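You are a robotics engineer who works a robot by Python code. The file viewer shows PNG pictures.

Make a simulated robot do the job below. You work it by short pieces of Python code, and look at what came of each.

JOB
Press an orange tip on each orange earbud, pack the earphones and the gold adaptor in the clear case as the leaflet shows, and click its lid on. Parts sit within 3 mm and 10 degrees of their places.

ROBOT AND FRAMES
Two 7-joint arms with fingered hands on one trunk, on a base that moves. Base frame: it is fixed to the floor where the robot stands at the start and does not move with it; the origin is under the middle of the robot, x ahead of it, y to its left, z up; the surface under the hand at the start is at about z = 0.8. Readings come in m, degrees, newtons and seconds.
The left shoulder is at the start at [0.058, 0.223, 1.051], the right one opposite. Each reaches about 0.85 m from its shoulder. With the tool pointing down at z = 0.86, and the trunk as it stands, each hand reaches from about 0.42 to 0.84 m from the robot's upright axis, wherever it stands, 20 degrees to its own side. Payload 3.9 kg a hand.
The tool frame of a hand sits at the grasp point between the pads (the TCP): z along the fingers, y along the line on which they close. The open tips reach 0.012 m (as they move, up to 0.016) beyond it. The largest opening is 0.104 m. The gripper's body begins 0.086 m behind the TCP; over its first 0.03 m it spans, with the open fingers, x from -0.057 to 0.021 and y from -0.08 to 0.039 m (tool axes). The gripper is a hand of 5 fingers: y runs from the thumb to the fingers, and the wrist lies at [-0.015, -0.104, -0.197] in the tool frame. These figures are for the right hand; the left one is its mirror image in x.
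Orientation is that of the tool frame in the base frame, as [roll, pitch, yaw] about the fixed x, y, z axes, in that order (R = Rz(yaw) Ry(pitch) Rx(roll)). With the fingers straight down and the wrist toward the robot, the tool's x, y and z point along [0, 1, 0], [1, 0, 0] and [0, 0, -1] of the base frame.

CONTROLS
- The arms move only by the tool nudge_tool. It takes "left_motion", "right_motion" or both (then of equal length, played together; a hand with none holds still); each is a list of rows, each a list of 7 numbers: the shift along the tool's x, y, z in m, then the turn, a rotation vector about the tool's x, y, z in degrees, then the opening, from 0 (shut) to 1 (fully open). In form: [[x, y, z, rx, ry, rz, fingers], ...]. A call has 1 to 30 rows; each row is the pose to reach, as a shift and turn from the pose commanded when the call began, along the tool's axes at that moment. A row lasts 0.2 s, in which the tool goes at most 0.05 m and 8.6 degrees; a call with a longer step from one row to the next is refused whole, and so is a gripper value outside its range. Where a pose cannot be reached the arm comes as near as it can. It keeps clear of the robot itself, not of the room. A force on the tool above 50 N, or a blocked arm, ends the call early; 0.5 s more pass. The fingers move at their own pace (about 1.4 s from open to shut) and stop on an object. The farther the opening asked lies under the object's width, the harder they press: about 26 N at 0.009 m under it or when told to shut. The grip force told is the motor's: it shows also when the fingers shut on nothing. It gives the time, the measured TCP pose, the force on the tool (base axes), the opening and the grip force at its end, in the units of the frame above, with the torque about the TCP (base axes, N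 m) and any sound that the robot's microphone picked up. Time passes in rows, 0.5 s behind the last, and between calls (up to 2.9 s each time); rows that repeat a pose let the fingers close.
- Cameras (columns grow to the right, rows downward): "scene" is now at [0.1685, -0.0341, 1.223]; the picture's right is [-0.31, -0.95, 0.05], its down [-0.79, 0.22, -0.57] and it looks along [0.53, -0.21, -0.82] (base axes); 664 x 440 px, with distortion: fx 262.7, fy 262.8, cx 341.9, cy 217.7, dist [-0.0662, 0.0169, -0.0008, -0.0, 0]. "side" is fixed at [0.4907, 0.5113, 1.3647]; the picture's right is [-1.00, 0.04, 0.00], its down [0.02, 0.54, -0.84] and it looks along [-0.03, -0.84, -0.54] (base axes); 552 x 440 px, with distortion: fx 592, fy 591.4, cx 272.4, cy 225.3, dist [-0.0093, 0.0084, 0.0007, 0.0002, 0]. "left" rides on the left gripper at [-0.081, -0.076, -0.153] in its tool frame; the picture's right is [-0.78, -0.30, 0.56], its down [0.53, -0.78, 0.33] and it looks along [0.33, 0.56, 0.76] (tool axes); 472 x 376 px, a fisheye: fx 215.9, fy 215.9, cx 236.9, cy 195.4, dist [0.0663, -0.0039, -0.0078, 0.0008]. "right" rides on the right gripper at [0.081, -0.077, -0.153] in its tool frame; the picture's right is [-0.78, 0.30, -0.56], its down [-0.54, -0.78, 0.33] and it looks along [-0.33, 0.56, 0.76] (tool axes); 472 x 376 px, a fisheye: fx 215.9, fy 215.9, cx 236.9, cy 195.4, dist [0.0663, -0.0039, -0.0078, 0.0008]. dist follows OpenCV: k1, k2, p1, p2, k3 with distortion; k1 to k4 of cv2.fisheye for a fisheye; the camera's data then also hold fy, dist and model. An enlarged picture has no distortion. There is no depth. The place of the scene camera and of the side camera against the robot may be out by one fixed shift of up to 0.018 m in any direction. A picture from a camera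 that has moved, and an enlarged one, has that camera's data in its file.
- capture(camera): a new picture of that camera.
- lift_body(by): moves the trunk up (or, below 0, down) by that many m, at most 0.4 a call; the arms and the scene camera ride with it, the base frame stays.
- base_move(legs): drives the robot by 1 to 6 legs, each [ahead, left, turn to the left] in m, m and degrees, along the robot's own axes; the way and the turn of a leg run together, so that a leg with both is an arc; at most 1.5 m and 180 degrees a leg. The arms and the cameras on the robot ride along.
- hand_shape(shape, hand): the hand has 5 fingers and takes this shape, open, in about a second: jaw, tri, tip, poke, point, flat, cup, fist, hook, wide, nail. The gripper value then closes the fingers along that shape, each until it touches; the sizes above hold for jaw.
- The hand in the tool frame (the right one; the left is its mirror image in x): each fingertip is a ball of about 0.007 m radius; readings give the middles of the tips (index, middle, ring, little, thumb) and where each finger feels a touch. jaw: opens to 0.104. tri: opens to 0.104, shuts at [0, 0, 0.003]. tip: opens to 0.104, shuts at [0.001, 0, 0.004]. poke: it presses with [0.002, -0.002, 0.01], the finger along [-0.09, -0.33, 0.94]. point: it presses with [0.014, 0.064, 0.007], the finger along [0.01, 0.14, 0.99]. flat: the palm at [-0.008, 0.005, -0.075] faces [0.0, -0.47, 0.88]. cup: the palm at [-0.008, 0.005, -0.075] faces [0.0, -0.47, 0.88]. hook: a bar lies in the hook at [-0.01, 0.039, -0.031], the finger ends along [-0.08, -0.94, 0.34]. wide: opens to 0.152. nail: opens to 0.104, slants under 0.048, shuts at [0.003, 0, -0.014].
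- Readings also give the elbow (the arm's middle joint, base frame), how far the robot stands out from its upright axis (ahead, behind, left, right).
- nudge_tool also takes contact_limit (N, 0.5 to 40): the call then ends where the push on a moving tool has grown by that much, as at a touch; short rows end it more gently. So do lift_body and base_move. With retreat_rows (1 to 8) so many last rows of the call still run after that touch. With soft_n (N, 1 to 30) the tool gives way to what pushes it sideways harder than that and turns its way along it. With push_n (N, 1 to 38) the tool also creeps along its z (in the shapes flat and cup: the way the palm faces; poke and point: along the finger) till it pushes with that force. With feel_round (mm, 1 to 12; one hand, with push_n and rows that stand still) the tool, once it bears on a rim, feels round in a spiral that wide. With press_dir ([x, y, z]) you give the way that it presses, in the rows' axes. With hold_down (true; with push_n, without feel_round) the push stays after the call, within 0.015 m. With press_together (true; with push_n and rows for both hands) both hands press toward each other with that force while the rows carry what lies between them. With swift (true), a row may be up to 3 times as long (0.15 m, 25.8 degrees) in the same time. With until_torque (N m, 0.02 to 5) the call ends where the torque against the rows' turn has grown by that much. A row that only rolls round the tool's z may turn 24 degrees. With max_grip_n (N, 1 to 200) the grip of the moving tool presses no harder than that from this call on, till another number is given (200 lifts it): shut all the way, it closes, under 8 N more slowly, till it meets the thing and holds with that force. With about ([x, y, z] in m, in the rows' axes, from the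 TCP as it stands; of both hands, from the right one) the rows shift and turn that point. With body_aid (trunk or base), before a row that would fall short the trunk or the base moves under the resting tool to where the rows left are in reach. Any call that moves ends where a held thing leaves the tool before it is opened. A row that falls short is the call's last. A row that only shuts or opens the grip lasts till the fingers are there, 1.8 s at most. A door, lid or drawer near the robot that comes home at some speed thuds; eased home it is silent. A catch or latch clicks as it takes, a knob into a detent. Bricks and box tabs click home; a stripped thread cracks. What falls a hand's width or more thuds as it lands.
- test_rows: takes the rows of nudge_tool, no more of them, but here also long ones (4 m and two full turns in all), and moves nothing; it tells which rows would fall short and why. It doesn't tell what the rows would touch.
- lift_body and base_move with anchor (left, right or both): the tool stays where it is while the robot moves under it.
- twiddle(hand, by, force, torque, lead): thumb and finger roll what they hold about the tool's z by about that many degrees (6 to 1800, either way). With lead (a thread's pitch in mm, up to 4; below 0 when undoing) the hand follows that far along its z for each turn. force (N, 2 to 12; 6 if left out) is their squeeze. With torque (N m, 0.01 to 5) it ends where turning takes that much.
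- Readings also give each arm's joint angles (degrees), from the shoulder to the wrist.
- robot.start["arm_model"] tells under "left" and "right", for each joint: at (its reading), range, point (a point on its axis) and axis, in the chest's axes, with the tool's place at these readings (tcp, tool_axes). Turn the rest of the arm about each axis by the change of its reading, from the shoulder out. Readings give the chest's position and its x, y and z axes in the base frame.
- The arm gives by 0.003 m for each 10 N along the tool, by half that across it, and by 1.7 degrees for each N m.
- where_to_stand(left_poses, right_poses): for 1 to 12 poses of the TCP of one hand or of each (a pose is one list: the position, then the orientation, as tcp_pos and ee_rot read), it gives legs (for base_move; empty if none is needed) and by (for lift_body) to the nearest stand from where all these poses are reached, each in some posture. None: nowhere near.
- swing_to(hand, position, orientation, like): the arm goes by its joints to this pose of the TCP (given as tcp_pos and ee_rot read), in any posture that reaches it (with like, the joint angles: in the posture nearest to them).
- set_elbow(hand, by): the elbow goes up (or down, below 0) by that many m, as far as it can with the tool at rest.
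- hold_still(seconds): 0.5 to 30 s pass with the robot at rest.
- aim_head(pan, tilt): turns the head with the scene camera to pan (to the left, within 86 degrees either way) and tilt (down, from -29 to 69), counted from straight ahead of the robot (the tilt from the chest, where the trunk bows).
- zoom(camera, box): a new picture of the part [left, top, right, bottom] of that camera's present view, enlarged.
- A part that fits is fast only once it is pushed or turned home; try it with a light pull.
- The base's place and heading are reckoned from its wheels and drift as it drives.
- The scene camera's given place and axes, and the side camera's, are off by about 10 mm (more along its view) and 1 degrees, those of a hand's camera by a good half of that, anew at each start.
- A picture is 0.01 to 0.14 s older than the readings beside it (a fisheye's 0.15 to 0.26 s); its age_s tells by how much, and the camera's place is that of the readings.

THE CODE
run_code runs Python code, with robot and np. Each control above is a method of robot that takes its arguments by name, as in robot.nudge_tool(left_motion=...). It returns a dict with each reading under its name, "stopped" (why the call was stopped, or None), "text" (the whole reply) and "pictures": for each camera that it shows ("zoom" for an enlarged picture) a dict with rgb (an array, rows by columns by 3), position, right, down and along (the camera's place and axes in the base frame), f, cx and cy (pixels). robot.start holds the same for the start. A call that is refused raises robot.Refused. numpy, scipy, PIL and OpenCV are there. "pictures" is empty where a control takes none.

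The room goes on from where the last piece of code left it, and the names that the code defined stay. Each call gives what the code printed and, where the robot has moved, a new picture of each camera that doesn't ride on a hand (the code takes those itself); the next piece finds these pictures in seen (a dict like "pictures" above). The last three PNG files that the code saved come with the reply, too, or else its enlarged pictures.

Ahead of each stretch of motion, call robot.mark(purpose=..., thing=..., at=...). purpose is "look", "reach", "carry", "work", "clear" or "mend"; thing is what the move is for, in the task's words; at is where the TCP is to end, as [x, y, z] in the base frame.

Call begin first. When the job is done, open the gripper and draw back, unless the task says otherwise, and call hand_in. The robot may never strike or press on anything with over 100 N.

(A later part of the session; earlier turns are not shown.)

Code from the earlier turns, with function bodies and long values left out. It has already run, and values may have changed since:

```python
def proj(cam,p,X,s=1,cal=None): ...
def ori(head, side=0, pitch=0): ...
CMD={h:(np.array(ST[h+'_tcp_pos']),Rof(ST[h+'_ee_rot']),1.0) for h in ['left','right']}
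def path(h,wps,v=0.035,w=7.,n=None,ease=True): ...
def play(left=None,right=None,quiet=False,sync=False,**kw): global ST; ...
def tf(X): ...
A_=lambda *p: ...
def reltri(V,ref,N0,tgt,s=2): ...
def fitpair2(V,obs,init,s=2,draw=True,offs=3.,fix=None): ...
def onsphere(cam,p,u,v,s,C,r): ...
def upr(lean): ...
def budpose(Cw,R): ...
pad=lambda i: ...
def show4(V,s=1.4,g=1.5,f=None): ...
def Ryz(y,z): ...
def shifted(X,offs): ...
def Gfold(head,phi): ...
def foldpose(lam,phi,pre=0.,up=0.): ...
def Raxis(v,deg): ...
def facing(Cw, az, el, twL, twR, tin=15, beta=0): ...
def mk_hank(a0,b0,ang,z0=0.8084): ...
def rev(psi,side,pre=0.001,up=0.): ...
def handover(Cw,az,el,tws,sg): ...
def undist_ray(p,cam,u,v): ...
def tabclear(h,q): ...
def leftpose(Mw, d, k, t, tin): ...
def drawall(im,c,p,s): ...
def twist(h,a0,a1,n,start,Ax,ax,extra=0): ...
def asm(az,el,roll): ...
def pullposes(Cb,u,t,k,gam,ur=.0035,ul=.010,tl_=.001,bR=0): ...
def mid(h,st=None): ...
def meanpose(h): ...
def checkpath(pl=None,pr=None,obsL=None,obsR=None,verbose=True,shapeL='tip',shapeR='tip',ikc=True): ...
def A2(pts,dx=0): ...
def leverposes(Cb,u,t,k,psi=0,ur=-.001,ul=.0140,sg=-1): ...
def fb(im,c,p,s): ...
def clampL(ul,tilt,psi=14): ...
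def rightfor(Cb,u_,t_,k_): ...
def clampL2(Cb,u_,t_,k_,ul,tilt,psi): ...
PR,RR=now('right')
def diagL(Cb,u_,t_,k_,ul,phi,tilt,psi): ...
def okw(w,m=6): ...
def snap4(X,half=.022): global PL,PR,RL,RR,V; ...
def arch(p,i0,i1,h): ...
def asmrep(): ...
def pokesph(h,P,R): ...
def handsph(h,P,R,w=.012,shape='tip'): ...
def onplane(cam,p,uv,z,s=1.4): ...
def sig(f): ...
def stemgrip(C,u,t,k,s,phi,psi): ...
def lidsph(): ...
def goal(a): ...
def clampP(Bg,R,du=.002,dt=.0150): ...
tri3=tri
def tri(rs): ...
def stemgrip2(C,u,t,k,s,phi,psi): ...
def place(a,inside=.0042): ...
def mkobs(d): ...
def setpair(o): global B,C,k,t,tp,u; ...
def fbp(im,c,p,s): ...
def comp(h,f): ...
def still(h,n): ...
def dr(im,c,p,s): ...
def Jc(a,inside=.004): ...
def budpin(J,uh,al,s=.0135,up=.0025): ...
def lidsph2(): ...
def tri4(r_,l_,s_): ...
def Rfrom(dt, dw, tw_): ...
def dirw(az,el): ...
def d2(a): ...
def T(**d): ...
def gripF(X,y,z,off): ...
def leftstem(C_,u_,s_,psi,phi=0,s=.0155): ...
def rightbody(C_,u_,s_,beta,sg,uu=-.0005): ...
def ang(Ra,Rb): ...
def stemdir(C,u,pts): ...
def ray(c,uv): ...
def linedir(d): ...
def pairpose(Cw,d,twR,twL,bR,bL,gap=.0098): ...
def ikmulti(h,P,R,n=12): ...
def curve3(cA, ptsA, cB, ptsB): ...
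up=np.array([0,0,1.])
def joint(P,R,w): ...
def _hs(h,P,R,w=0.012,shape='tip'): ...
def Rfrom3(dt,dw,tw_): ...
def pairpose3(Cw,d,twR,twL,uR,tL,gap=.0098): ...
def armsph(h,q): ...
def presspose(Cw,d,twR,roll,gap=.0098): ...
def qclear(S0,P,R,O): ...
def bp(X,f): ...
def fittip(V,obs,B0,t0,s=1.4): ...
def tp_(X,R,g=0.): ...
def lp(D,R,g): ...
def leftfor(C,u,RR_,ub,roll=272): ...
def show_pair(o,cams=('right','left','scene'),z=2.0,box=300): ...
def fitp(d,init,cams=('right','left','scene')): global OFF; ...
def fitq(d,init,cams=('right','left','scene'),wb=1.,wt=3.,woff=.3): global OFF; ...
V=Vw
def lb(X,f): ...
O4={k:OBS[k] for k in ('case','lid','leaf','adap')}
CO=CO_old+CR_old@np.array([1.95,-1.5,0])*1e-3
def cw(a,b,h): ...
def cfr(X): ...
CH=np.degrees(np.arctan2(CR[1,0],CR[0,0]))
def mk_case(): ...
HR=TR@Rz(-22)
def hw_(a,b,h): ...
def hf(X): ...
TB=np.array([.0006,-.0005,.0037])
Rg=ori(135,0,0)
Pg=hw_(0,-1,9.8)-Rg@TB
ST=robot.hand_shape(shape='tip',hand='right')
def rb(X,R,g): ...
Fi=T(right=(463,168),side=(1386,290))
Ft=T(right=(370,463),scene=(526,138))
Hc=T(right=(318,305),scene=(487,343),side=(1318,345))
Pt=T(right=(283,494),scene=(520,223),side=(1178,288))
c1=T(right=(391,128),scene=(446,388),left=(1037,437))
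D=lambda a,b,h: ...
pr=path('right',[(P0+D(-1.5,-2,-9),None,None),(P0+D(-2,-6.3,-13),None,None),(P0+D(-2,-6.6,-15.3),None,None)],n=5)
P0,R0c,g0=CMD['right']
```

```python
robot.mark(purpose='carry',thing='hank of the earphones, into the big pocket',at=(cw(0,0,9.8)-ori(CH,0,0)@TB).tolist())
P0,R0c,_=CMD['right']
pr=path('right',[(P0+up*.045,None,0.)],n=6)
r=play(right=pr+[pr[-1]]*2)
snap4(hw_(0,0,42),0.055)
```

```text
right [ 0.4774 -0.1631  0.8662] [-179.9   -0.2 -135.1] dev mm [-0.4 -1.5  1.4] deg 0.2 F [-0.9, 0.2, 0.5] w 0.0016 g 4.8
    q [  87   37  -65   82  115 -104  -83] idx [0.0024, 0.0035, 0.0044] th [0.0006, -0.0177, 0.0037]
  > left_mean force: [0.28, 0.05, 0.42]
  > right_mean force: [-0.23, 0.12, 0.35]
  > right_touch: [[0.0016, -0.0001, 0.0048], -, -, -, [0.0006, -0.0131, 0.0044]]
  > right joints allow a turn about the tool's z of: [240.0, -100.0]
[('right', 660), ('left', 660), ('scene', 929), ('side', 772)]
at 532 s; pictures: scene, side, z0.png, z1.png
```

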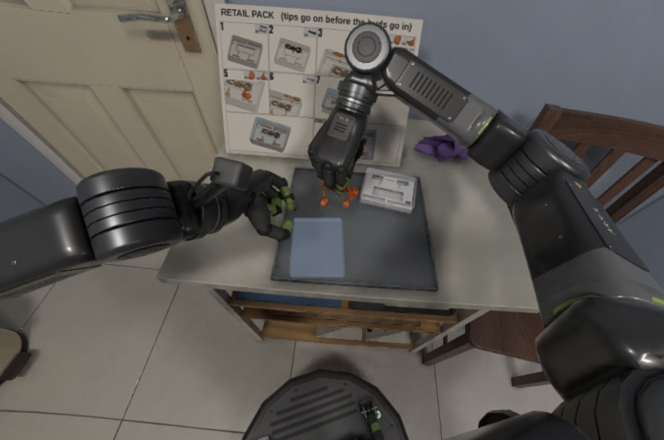

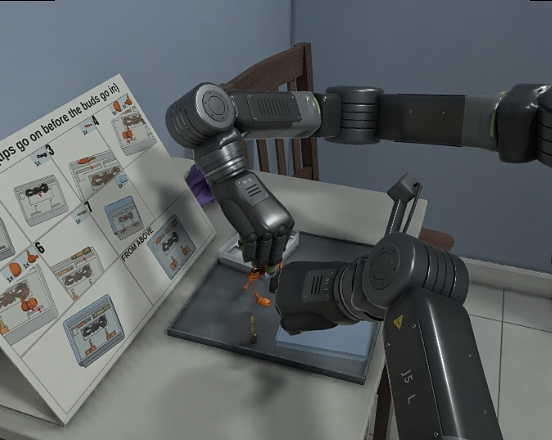

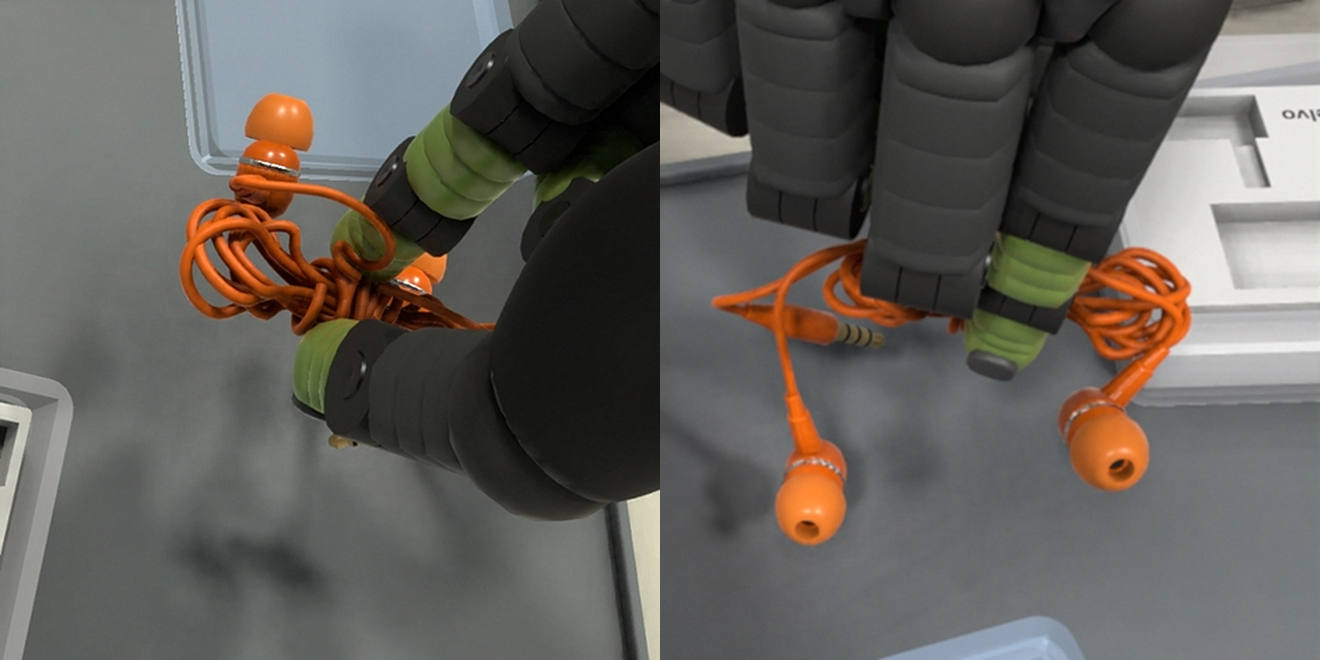

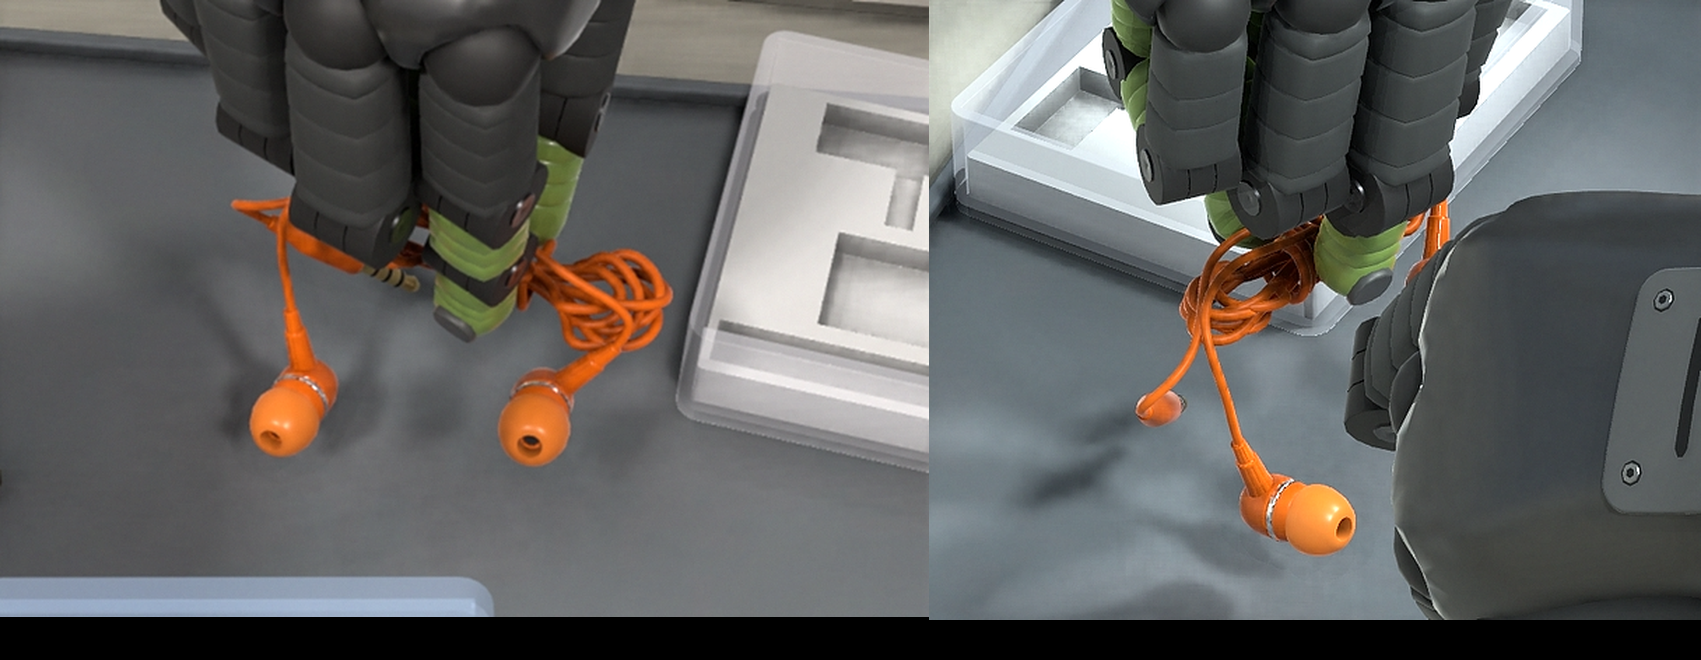

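```python
Dg={}
Dg['budL']=T(left=(816,467),scene=(308,385),side=(1268,508))
Dg['tipL']=T(left=(808,528),scene=(272,440),side=(1344,524))
Dg['stemL']=T(left=(793,397),scene=(291,311),side=(1241,444))
Dg['budR']=T(right=(268,182),left=(1088,415),scene=(543,388))
Dg['tipR']=T(right=(283,97),left=(1122,466),scene=(529,440))
Dg['stemR']=T(right=(238,184),left=(1163,350),scene=(619,345))
Dg['plugtip']=T(left=(883,341),scene=(417,286),right=(333,440))
Dg['sleeve']=T(left=(752,313),scene=(265,220),side=(1146,411))
Dg['hairpin']=T(left=(714,303),scene=(235,205),side=(1140,410))
Dg['endR']=T(right=(186,255),left=(1190,300),scene=(672,297))
Dg['endL']=T(left=(826,290),side=(1205,330))
Dg['idx']=T(right=(377,243),left=(1008,335),scene=(476,294),side=(1357,258))
def tr_(X): return np.round((np.array(X)-PR)@RR*1e3,1)
for k_,X in Dg.items(): print(k_,'tool',tr_(X),'height',round((X[2]-.8084)*1e3,1))
```

```text
[11.3 14.9 13. ] [-0.8 -1.1  0.4  1.   0.4  0.1]
[-5.1 19.5 17.6] [-0.3 -1.   0.2  0.3  0.6  0.5]
[14.8 18.7 29.3] [-0.5 -1.   0.2  0.9  0.3  0.1]
[ -6.2 -27.4  39.2] [ 0.5  0.5  0.6 -1.1 -0.4  1.5]
[-21.1 -26.7  43.8] [ 0.7  0.3  0.  -0.6  0.5  1.1]
[ -1.8 -39.2  48.2] [-0.4 -0.1  0.1 -1.2 -0.7  1.1]
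[33.7 -2.6 18.9] [-0.7 -0.8  0.2  0.5 -0.4 -0.4]
[29.7 24.3 36.4] [-1.6 -1.3  1.3  1.   0.7  0.2]
[28.3 30.3 41.3] [-0.6 -1.2  0.5  0.7  0.4  0.4]
[ 10.4 -47.9  46.9] [-0.8 -0.5 -0.6 -2.2 -0.7  1.9]
[24.3 10.7 44.8] [ 0.2 -1.1  0.6  1. ]
[  5.2 -13.9  49.9] [-1.1 -0.  -1.  -1.7 -0.6  0.9  0.9 -0.2]
budL tool [-28.3  10.3  39.1] height 18.6
tipL tool [-26.4  27.3  34.6] height 23.2
stemL tool [-33.    8.5  22.8] height 34.9
budR tool [17.5 10.7 13. ] height 44.8
tipR tool [22.5 24.7  8.5] height 49.4
stemR tool [26.8  2.2  4.1] height 53.8
plugtip tool [-20.5 -17.   33.3] height 24.5
sleeve tool [-43.8  -3.2  15.7] height 42.0
hairpin tool [-48.9   0.4  10.8] height 46.9
endR tool [ 30.3 -12.4   5.4] height 52.5
endL tool [-29.2  -3.3   7.3] height 50.4
idx tool [0.8 5.2 2.3] height 55.5
at 532 s; pictures: none, as the robot has not moved
```

```python
HB=np.array([.0005,-.0078,.013]);HY=8.7
def hp(a,b,h,phi=0,g=0.): R=ori(CH-HY+phi,0,0);return (cw(a,b,h)-R@HB,R,g)
P0,R0c,_=CMD['right'];X0=P0+R0c@HB;X1=cw(9,4,52)
wps=[]
for f,z in ((.08,.010),(.3,.024),(.6,.027),(.85,.024)):
    R=ori(135+(CH-HY-135)*f,0,0);X=X0+(X1-X0)*f;X[2]=X0[2]+z;wps.append((X-R@HB,R,0.))
wps.append(hp(9,4,52))
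pr=path('right',wps,n=27)
w_=checkpath(None,pr,O4,O4,shapeL='nail',shapeR='tip');print(max(ang(pr[i][1],pr[i+1][1]) for i in range(len(pr)-1)))
print([round((p[0]+p[1]@np.array([-.028,.010,.045]))[2]*1e3-832.7) for p in pr]);print([cfr(p[0]+p[1]@np.array([-.028,.010,.045]))[:2].round().tolist() for p in pr[::3]])
r=play(right=pr+[pr[-1]]*2)
snap4(cw(10,-10,30),0.06)
```

```text
27 rows {'r-case': (39.7, 0), 'r-lid': (50.7, 0), 'r-leaf': (82.5, 26), 'r-adap': (62.1, 0), 'r-low': (50.1, 0), 'r-ikerr': (-0.0, 26), 'r-margin': (19.9, 21), 'r-tab': (161.0, 7), 'hands': (47.1, 0)} {'left': [83, 32, -73, 127, 52, -65, 90], 'right': [122, 55, -109, 121, 64, -92, 105]}
6.980646697773521
[-8, -4, -1, 2, 5, 7, 9, 11, 11, 12, 13, 13, 14, 14, 14, 14, 14, 14, 13, 13, 12, 11, 11, 10, 9, 8, 8]
[[-55.0, 121.0], [-39.0, 112.0], [-21.0, 100.0], [-5.0, 83.0], [9.0, 63.0], [19.0, 41.0], [24.0, 19.0], [26.0, -1.0], [24.0, -18.0]]
right [ 0.4922 -0.2777  0.8857] [179.8   0.   49.8] dev mm [-0.7 -0.2  0.5] deg 0.2 F [-0.2, 0.5, -0.1] w 0.0012 g 5.4
    q [  92   55  -72  122   54 -109   96] idx [0.0024, 0.0035, 0.0044] th [0.0006, -0.0177, 0.0037]
  > left_mean force: [0.01, -0.13, -0.1]
  > right_mean force: [-0.03, -0.39, 0.11]
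  > right_touch: [[0.0005, -0.0004, 0.0031], -, -, -, [0.0007, -0.0134, 0.0045]]
  > right joints allow a turn about the tool's z of: [100.0, -250.0]
[('right', 660), ('left', 660), ('scene', 929), ('side', 772)]
at 539 s; pictures: scene, side, z0.png, z1.png
```

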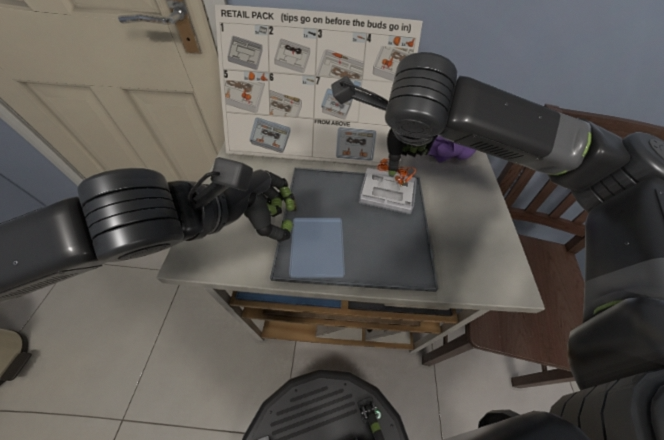

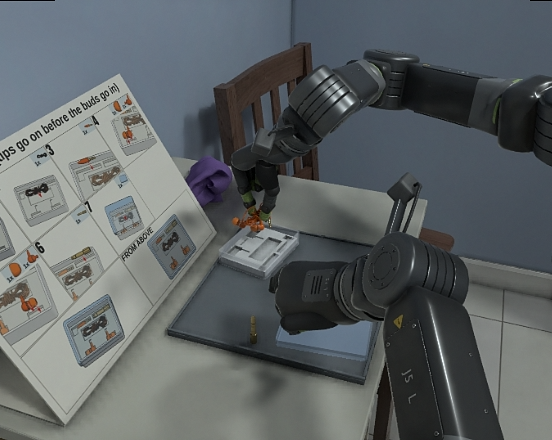

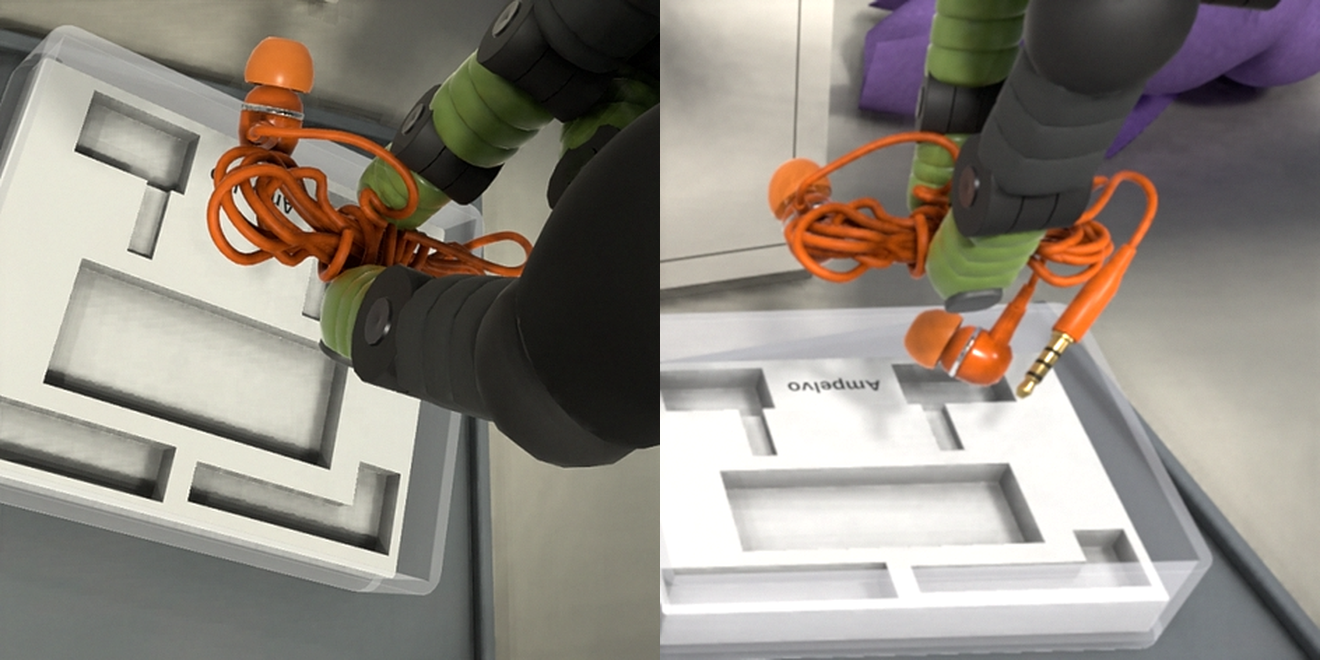

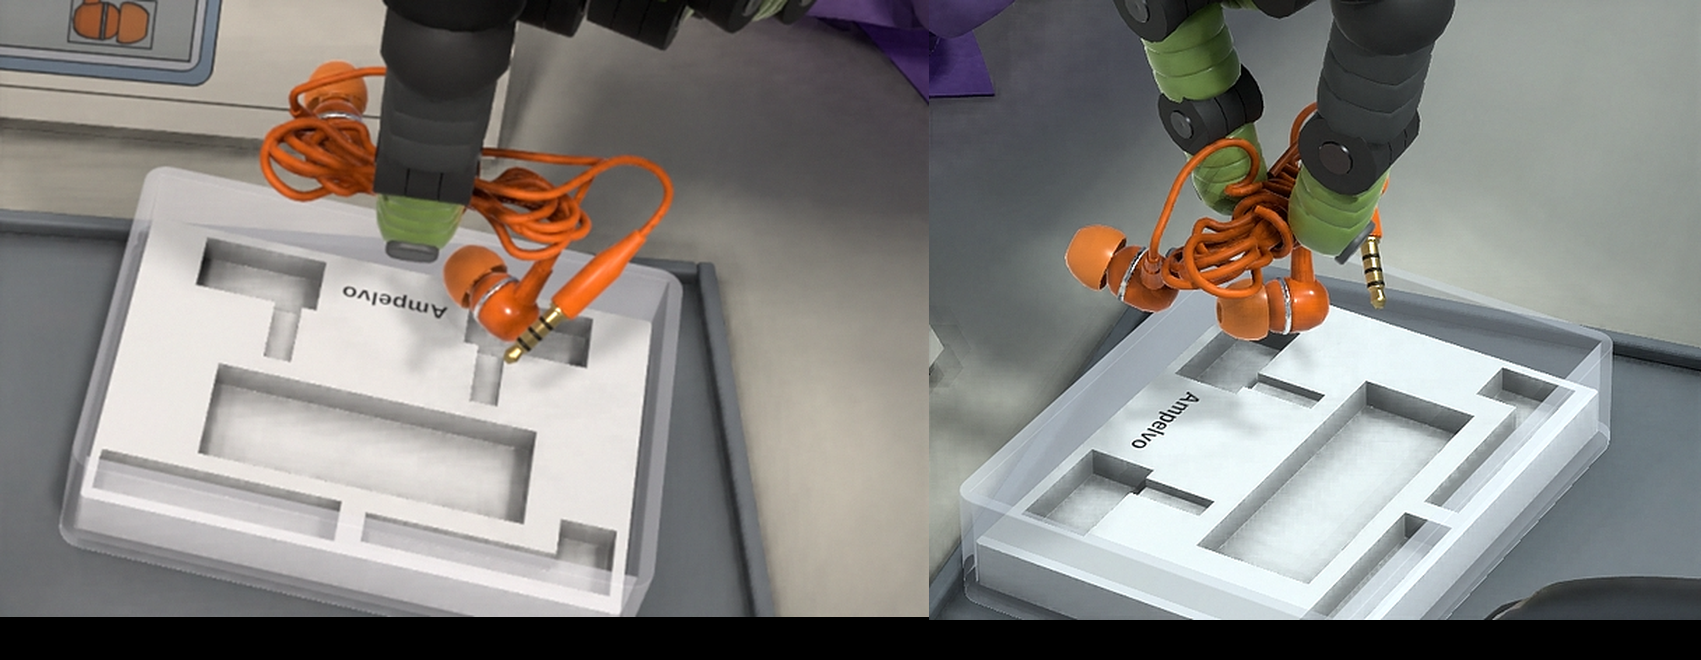

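```python
DX={'left':660,'side':929};COFF={}
def calib(d):
    # d: cam -> list of (case point, raw pixel); stores a pixel offset for each camera
    for c,L in d.items():
        E=np.array([np.array(p,float)-[DX.get(c,0),0]-proj(c,V[c],cw(*X),1.4)[0] for X,p in L]);sc=V[c]['f']*1.4/np.linalg.norm(CO-V[c]['position'])*1e-3
        COFF[c]=E.mean(0)/sc;print(c,'offset mm',COFF[c].round(1),'spread',(np.abs(E-E.mean(0)).max()/sc).round(1))
def TC_(nm='',**d):
    dd={}
    for c,p in d.items():
        sc=V[c]['f']*1.4/np.linalg.norm(CO-V[c]['position'])*1e-3;dd[c]=np.array(p,float)-[DX.get(c,0),0]-COFF.get(c,0)*sc
    X,e_=tri3(dd);print(nm,cfr(X),e_);return X
HP=[(12.3,32.4,0),(12.3,-32.4,0),(-12.3,-32.4,0),(-12.3,32.4,0)]
calib({'right':list(zip(HP,[(84,259),(348,340),(329,467),(45,383)])),'left':list(zip(HP,[(722,472),(1007,464),(1043,543),(743,550)])),'scene':list(zip(HP,[(218,365),(537,432),(524,521),(199,453)])),'side':list(zip(HP,[(1198,549),(1366,382),(1474,415),(1310,583)]))})
Dg={}
Dg['budL']=TC_('budL',left=(979,356),scene=(505,306),side=(1297,306))
Dg['tipL']=TC_('tipL centre',left=(933,338),scene=(472,273),side=(1243,312))
Dg['stemL']=TC_('stemL',left=(1030,285),scene=(551,260))
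Dg['budR']=TC_('budR',right=(272,120),side=(1145,280),scene=(340,125))
Dg['tipR']=TC_('tipR centre',right=(279,65),side=(1096,258),scene=(337,88),left=(797,186))
Dg['plugtip']=TC_('plug tip',left=(1023,395),scene=(508,361),side=(1379,304))
Dg['plugmid']=TC_('plug mid',left=(1066,333),scene=(559,310),side=(1370,238))
Dg['sleeve']=TC_('sleeve',left=(1131,246),scene=(641,233))
TC_('hairpin',left=(1150,185),scene=(668,178))
TC_('endR',right=(210,215),left=(786,235),scene=(265,157),side=(1182,280))
TC_('endL',left=(1112,246),scene=(588,215))
TC_('thumb',left=(978,256),scene=(417,212),side=(1330,215))
```

```text
right offset mm [ 0.5 -0.4] spread 2.4
left offset mm [1.2 1.3] spread 0.4
scene offset mm [-0.3 -0.1] spread 0.4
side offset mm [ 0.5 -0. ] spread 0.6
budL [ 21.1 -19.6  23.2] [-0.1  0.1 -0.   0.3 -0.2 -0.5]
tipL centre [ 29.  -12.3  22.5] [ 0.1 -0.4 -0.   0.3 -0.   0.2]
stemL [ 21.6 -24.5  39.5] [ 0.4  1.3 -0.1 -1.6]
budR [31.5 20.5 49.2] [ 0.5  0.4 -1.1 -1.2 -0.8  1.4]
tipR centre [40.7 22.9 51.8] [ 0.4  0.5 -0.9 -0.6 -0.8 -0.   0.4  0.6]
plug tip [  2.9 -21.3  27.8] [-0.2  0.   0.3 -0.4  0.3  0.2]
plug mid [  8.9 -27.9  38. ] [-0.1  0.5  0.2 -0.5  0.2 -0.1]
sleeve [ 19.2 -38.9  51.1] [ 0.   0.1 -0.  -0.2]
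hairpin [ 25.8 -40.9  60.1] [ 0.1  0.4 -0.  -0.5]
endR [ 9.4 34.  61.1] [-0.2 -3.7  1.5  1.2 -1.1 -1.6  3.3  1.2]
endL [  9.8 -27.7  59.1] [-0.4 -1.2  0.1  1.5]
thumb [-0.8  3.2 63.6] [-0.7  0.4  0.5 -0.4  0.4 -0.4]
at 539 s; pictures: none, as the robot has not moved
```

```python
def hp(a,b,h,phi=0,g=0.): return (lambda R:(cw(a-.5,b+1,h-1.5)-R@HB,R,g))(ori(CH-HY+phi,0,0))
pr=path('right',[hp(18,-11,42),hp(16,-13,35),hp(3,-14,30),hp(-7,-14,26)],v=.012,n=11)
w_=checkpath(None,pr,O4,O4,shapeL='nail',shapeR='tip')
r=play(right=pr+[pr[-1]]*2,contact_limit=4)
snap4(cw(10,-20,15),0.055)
```

```text
11 rows {'r-case': (14.7, 10), 'r-lid': (112.7, 10), 'r-leaf': (70.3, 4), 'r-adap': (164.7, 10), 'r-low': (38.5, 10), 'r-ikerr': (-0.0, 10), 'r-margin': (17.6, 10), 'r-tab': (207.0, 10), 'hands': (108.4, 10)} {'left': [82, 32, -73, 127, 52, -65, 90], 'right': [118, 59, -109, 126, 60, -93, 108]}
right [ 0.4696 -0.2845  0.8599] [179.8   0.   49.9] dev mm [-0.4 -1.2  2.2] deg 0.3 F [0.0, 0.9, 0.0] w 0.0009 g 4.5
    q [  87   59  -73  127   51 -107   98] idx [0.0024, 0.0035, 0.0044] th [0.0006, -0.0177, 0.0037]
  > left_mean force: [0.4, -0.03, -0.18]
  > right_mean force: [0.18, 0.19, -0.16]
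  > right_touch: [[-0.0002, -0.0001, 0.0035], -, -, -, [0.0015, -0.013, 0.0044]]
  > right joints allow a turn about the tool's z of: [90.0, -260.0]
[('right', 660), ('left', 660), ('scene', 929), ('side', 772)]
at 543 s; pictures: scene, side, z0.png, z1.png
```

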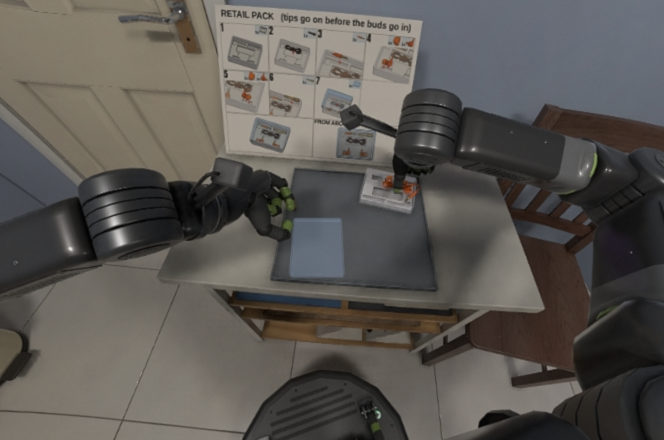

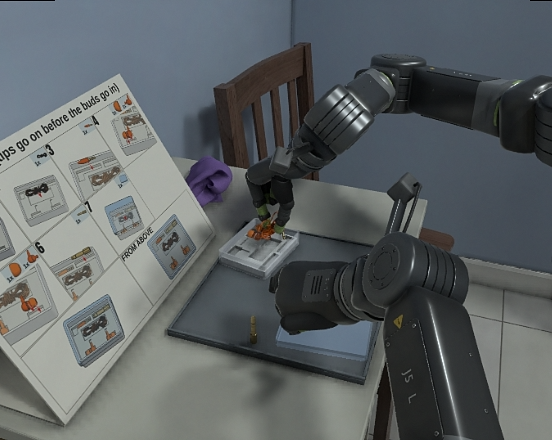

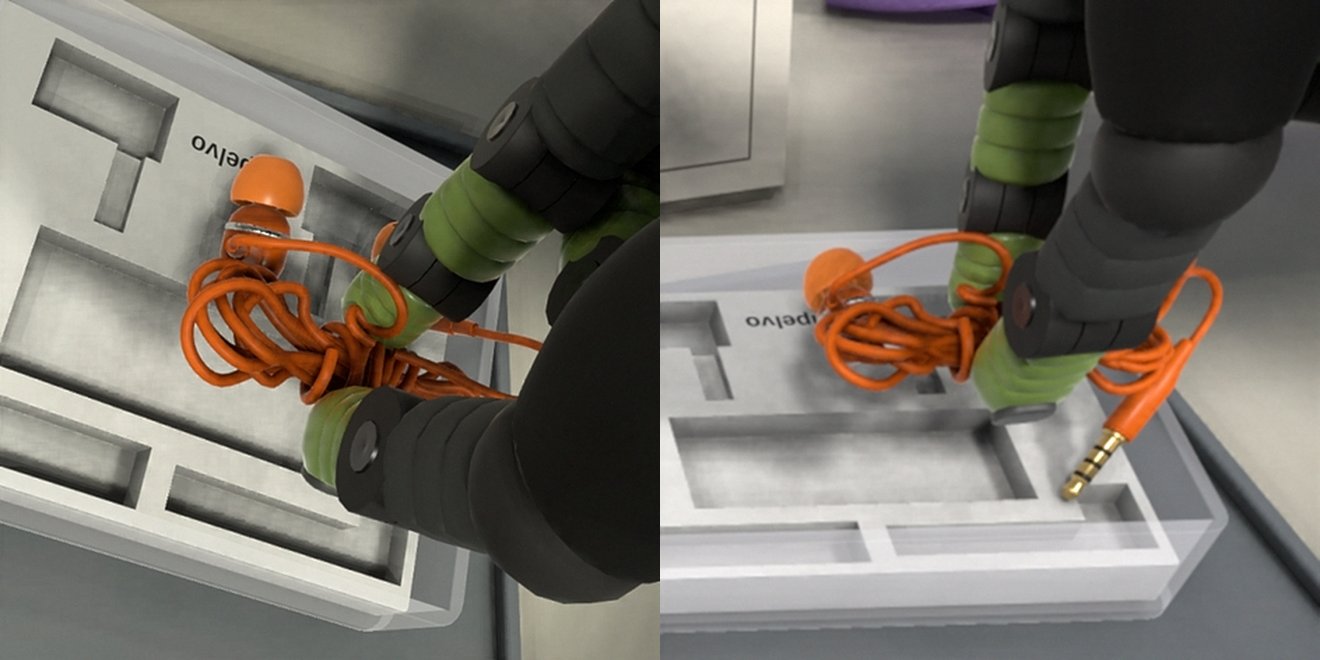

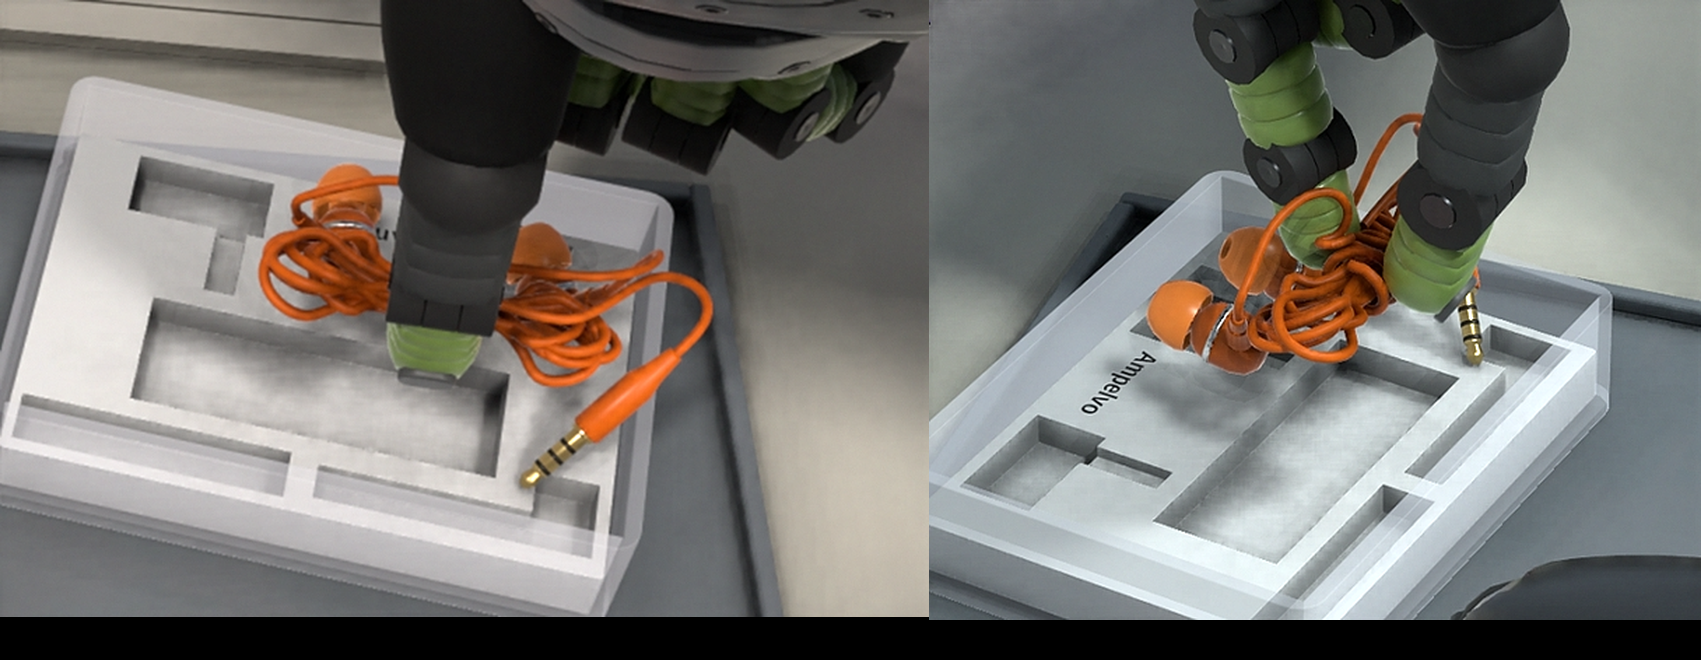

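```python
calib({'left':list(zip([HP[0],HP[2],HP[3]],[(673,418),(1037,498),(694,508)])),'scene':list(zip(HP,[(152,298),(510,374),(496,478),(131,398)])),'side':list(zip([HP[0],HP[2],HP[3]],[(1155,521),(1459,378),(1279,561)]))})
TC_('plug tip',left=(1067,494),scene=(524,484),side=(1477,361))
TC_('plug mid',left=(1118,432),scene=(584,432),side=(1466,290))
TC_('sleeve',left=(1192,342),scene=(677,351))
TC_('hairpin',left=(1220,290),scene=(710,297))
TC_('tipL centre',scene=(541,250),side=(1254,260))
TC_('budR',side=(1226,338),scene=(348,238),right=(256,240))
TC_('tipR centre',side=(1180,314),scene=(349,195),left=(839,279))
TC_('cordL bend',left=(1192,266),scene=(657,256),side=(1410,120))
TC_('endR',left=(825,340),scene=(264,272),side=(1262,340))
TC_('endL',left=(1175,352),scene=(621,345))
TC_('thumb',left=(1030,372),scene=(433,335),side=(1430,268))
```

```text
left offset mm [1.5 1.4] spread 0.6
scene offset mm [-0.4  0.1] spread 0.4
side offset mm [ 0.6 -0.2] spread 0.3
plug tip [-12.8 -37.4   1.1] [-0.1  0.5  0.1 -0.4 -0.  -0.2]
plug mid [ -6.3 -45.   10.3] [-0.3  0.7  0.2 -0.5  0.1 -0.5]
sleeve [  3.6 -56.4  23.6] [ 0.   0.1  0.  -0.1]
hairpin [  8.6 -59.2  31.8] [-0.1 -0.4 -0.   0.6]
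tipL centre [ 32.  -33.1  11.3] [-0.3  0.9 -0.5 -0.8]
budR [15.7  1.4 19.8] [ 0.6 -0.8 -0.1  1.2 -0.4 -1.4]
tipR centre [25.1  2.9 22.4] [-0.2 -0.6 -0.   0.2 -0.2  0.3]
cordL bend [  6.8 -48.8  39.7] [-1.  -1.3  0.6  1.1  0.8  0.1]
endR [-0.7 14.6 29.5] [-0.3  0.3  1.  -2.6  1.5  1.8]
endL [ -6.8 -45.4  31.3] [-0.1 -0.8 -0.1  0.9]
thumb [-16.3 -14.4  35.4] [-0.7 -0.2  0.5  0.1  0.5 -0.2]
at 543 s; pictures: none, as the robot has not moved
```

```python
pr=path('right',[hp(-9,-12,24,-10),hp(-7,-9,17,-24),hp(-3,-7,11,-35)],v=.012,w=5,n=9)
w_=checkpath(None,pr,O4,O4,shapeL='nail',shapeR='tip')
r=play(right=pr+[pr[-1]]*2,contact_limit=4)
snap4(cw(5,-20,8),0.055)
```

```text
9 rows {'r-case': (-0.5, 8), 'r-lid': (104.3, 7), 'r-leaf': (81.1, 8), 'r-adap': (156.4, 5), 'r-low': (23.5, 8), 'r-ikerr': (-0.0, 8), 'r-margin': (16.2, 8), 'r-tab': (192.0, 8), 'hands': (107.2, 1)} {'left': [82, 32, -73, 127, 52, -65, 90], 'right': [124, 43, -122, 115, 78, -99, 142]}
right [ 0.4724 -0.2821  0.8453] [179.9   0.1  14.9] dev mm [-0.5 -0.4  2.6] deg 0.3 F [-0.1, 0.1, -1.0] w 0.0008 g 4.9
    q [ 104   48  -95  115   67 -115  137] idx [0.0024, 0.0035, 0.0044] th [0.0006, -0.0177, 0.0037]
  > left_mean force: [-0.39, 0.05, 0.03]
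  > right_mean force: [-0.19, 0.03, 0.08]
  > right_touch: [[0.0004, 0.0004, 0.0038], -, -, -, [0.001, -0.013, 0.0042]]
  > right joints allow a turn about the tool's z of: [40.0, -290.0]
[('right', 660), ('left', 660), ('scene', 929), ('side', 772)]
at 546 s; pictures: scene, side, z0.png, z1.png
```

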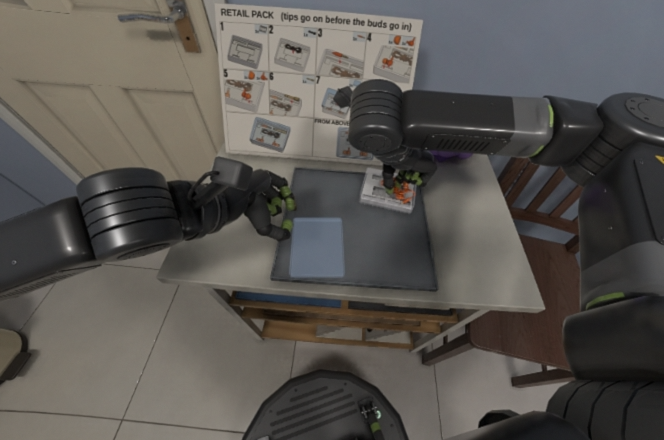

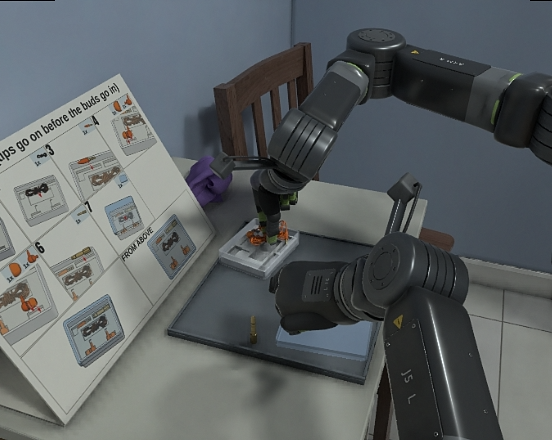

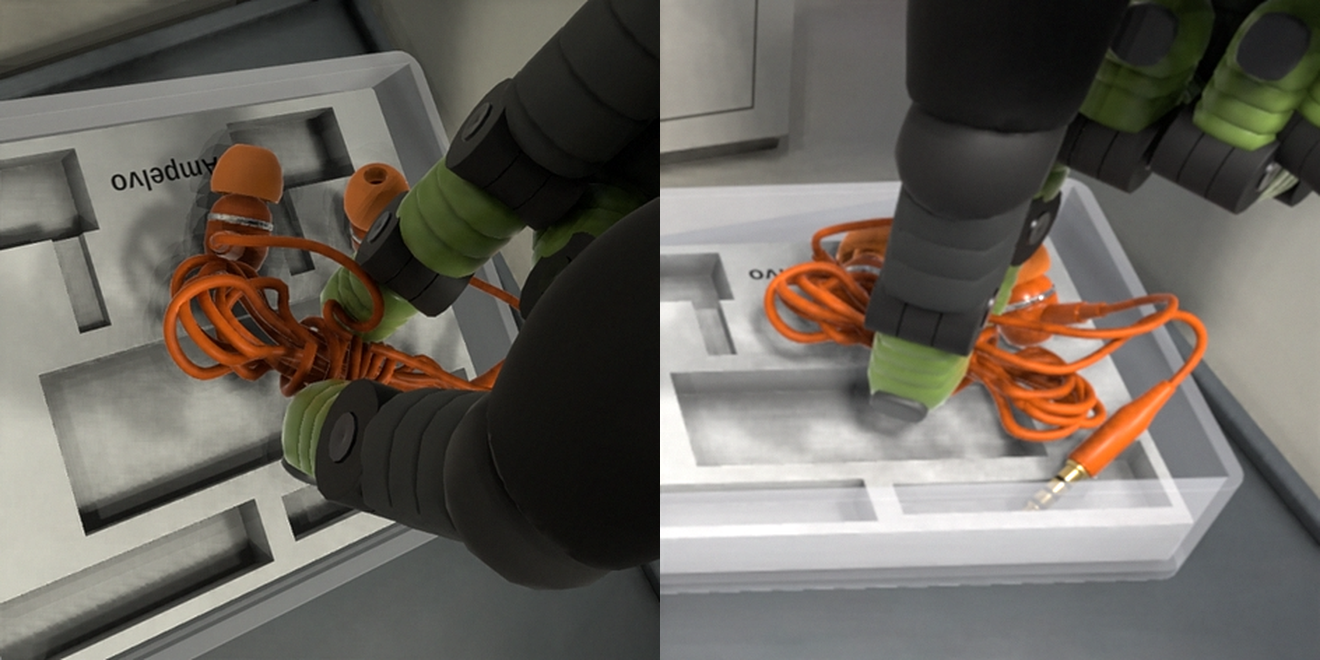

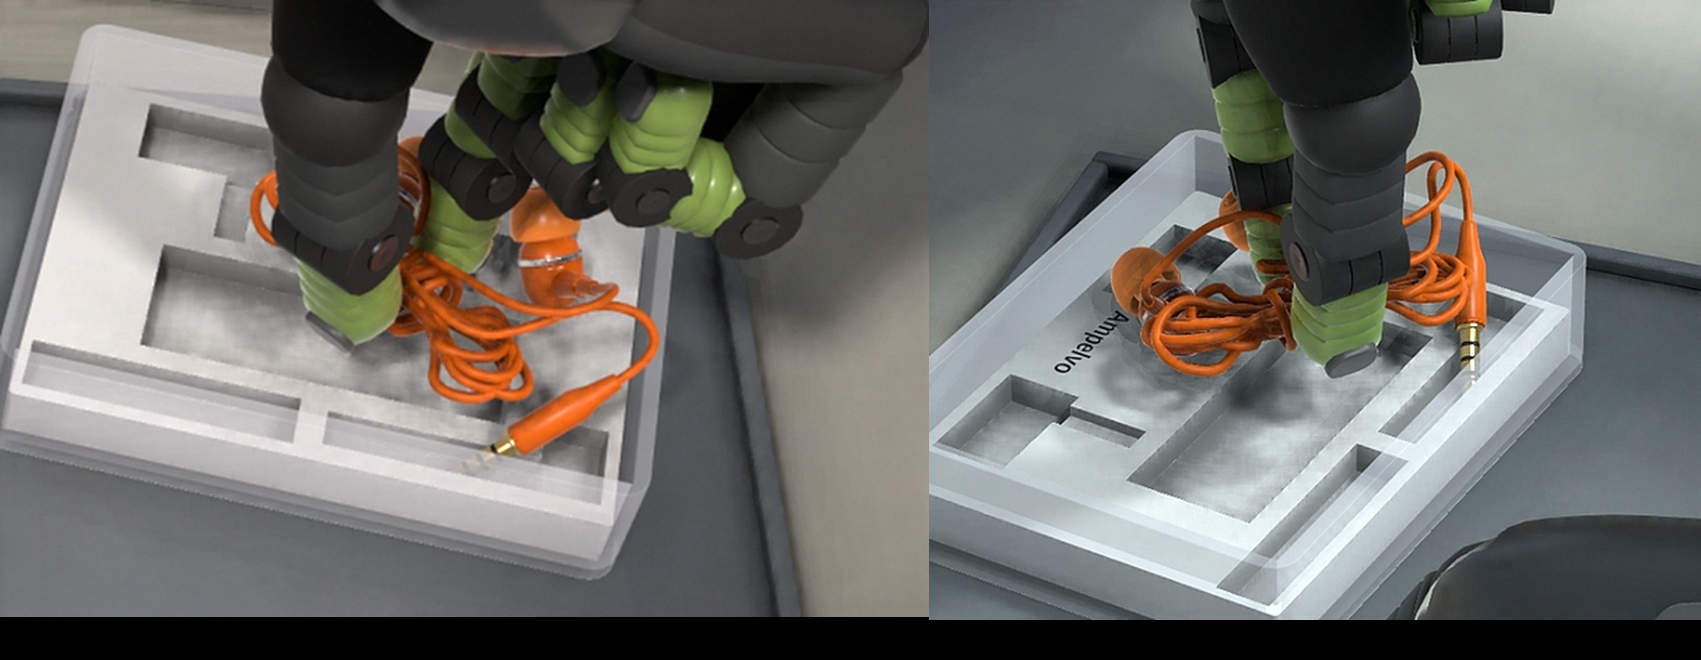

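```python
calib({'left':list(zip([HP[0],HP[3]],[(671,373),(692,466)])),'scene':list(zip([HP[0],HP[3]],[(162,248),(142,345)])),'side':list(zip([HP[0],HP[3]],[(1127,481),(1251,521)]))})
TC_('plug tip',left=(1024,513),scene=(451,476),side=(1469,390))
TC_('plug mid',left=(1084,469),scene=(514,442),side=(1469,320))
TC_('sleeve',left=(1170,385),scene=(616,380),side=(1470,222))
TC_('hairpin',left=(1200,325),scene=(653,330),side=(1455,160))
TC_('budL',left=(1022,312),scene=(551,272))
TC_('tipL centre',scene=(543,210),right=(376,195),side=(1245,220))
TC_('stemL',left=(1110,308),scene=(596,303))
TC_('budR',right=(240,228),side=(1172,300))
TC_('tipR centre',side=(1145,277),right=(246,175))
TC_('endR',left=(768,297),scene=(255,195),side=(1152,345))
TC_('endL',left=(1098,420),scene=(515,385),side=(1470,285))
TC_('thumb',left=(912,372),scene=(352,295),side=(1338,325))
```

```text
left offset mm [0.7 1.7] spread 0.6
scene offset mm [-0.5  0.4] spread 0.3
side offset mm [ 0.6 -0.2] spread 0.2
plug tip [-23.7 -25.5  -2.9] [-0.8  0.2  0.5  0.   0.3 -0.5]
plug mid [-19.4 -34.6   4.6] [-1.  -0.5  0.8 -0.   1.   0.2]
sleeve [-11.3 -48.   16.2] [-0.6  0.2  0.3  0.1  0.3 -0.6]
hairpin [ -6.2 -51.2  25.4] [-0.1  0.3  0.2 -0.5  0.2  0.1]
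budL [ 19.9 -36.    6.7] [-0. -0. -0.  0.]
tipL centre [ 24.7 -31.2  15.5] [-0.7  0.7 -1.6 -1.   1.5 -1.5]
stemL [  4.4 -42.1  19.4] [ 0.3  1.3  0.1 -1.5]
budR [24.  -3.2 13.3] [-0.8 -0.3  0.8 -0.4]
tipR centre [32.9 -8.6 12. ] [ 0.8 -0.4 -0.8 -0.4]
endR [14.5 18.  17.3] [-0.6 -0.6  0.9 -1.   1.2  1.5]
endL [-20.  -31.2  16.8] [-1.3 -0.   0.2  1.6 -0.1 -2. ]
thumb [-10.4  -0.9  20.8] [-0.1 -0.5 -0.1  0.8 -0.1 -0.2]
at 546 s; pictures: none, as the robot has not moved
```

```python
pr=path('right',[hp(-2,-4,6,-22),hp(-.5,-.5,3,-5),hp(-.3,-.5,1.5,0)],v=.012,w=5,n=9)
w_=checkpath(None,pr,O4,O4,shapeL='nail',shapeR='tip')
r=play(right=pr+[pr[-1]]*2,contact_limit=3)
snap4(cw(8,-10,4),0.06)
```

```text
9 rows {'r-case': (-8.9, 8), 'r-lid': (100.5, 6), 'r-leaf': (65.2, 8), 'r-adap': (137.7, 8), 'r-low': (14.0, 8), 'r-ikerr': (-0.0, 8), 'r-margin': (15.9, 0), 'r-tab': (183.0, 8), 'hands': (89.3, 8)} {'left': [83, 32, -73, 127, 52, -65, 90], 'right': [113, 56, -109, 123, 56, -91, 109]}
right [ 0.4821 -0.2769  0.8352] [-180.     0.1   49.7] dev mm [-0.6 -1.6  2. ] deg 0.1 F [-0.3, -0.3, -0.5] w 0.0005 g 4.8
    q [ 111   56 -106  124   56  -93  109] idx [0.0024, 0.0035, 0.0044] th [0.0006, -0.0177, 0.0037]
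  > left_mean force: [-0.48, 0.19, -0.13]
  > right_mean force: [0.24, 0.59, 0.21]
  > right_touch: [[0.0013, -0.0004, 0.0038], -, -, -, [0.0003, -0.0126, 0.0043]]
  > right joints allow a turn about the tool's z of: [90.0, -260.0]
[('right', 660), ('left', 660), ('scene', 929), ('side', 772)]
at 549 s; pictures: scene, side, z0.png, z1.png
```

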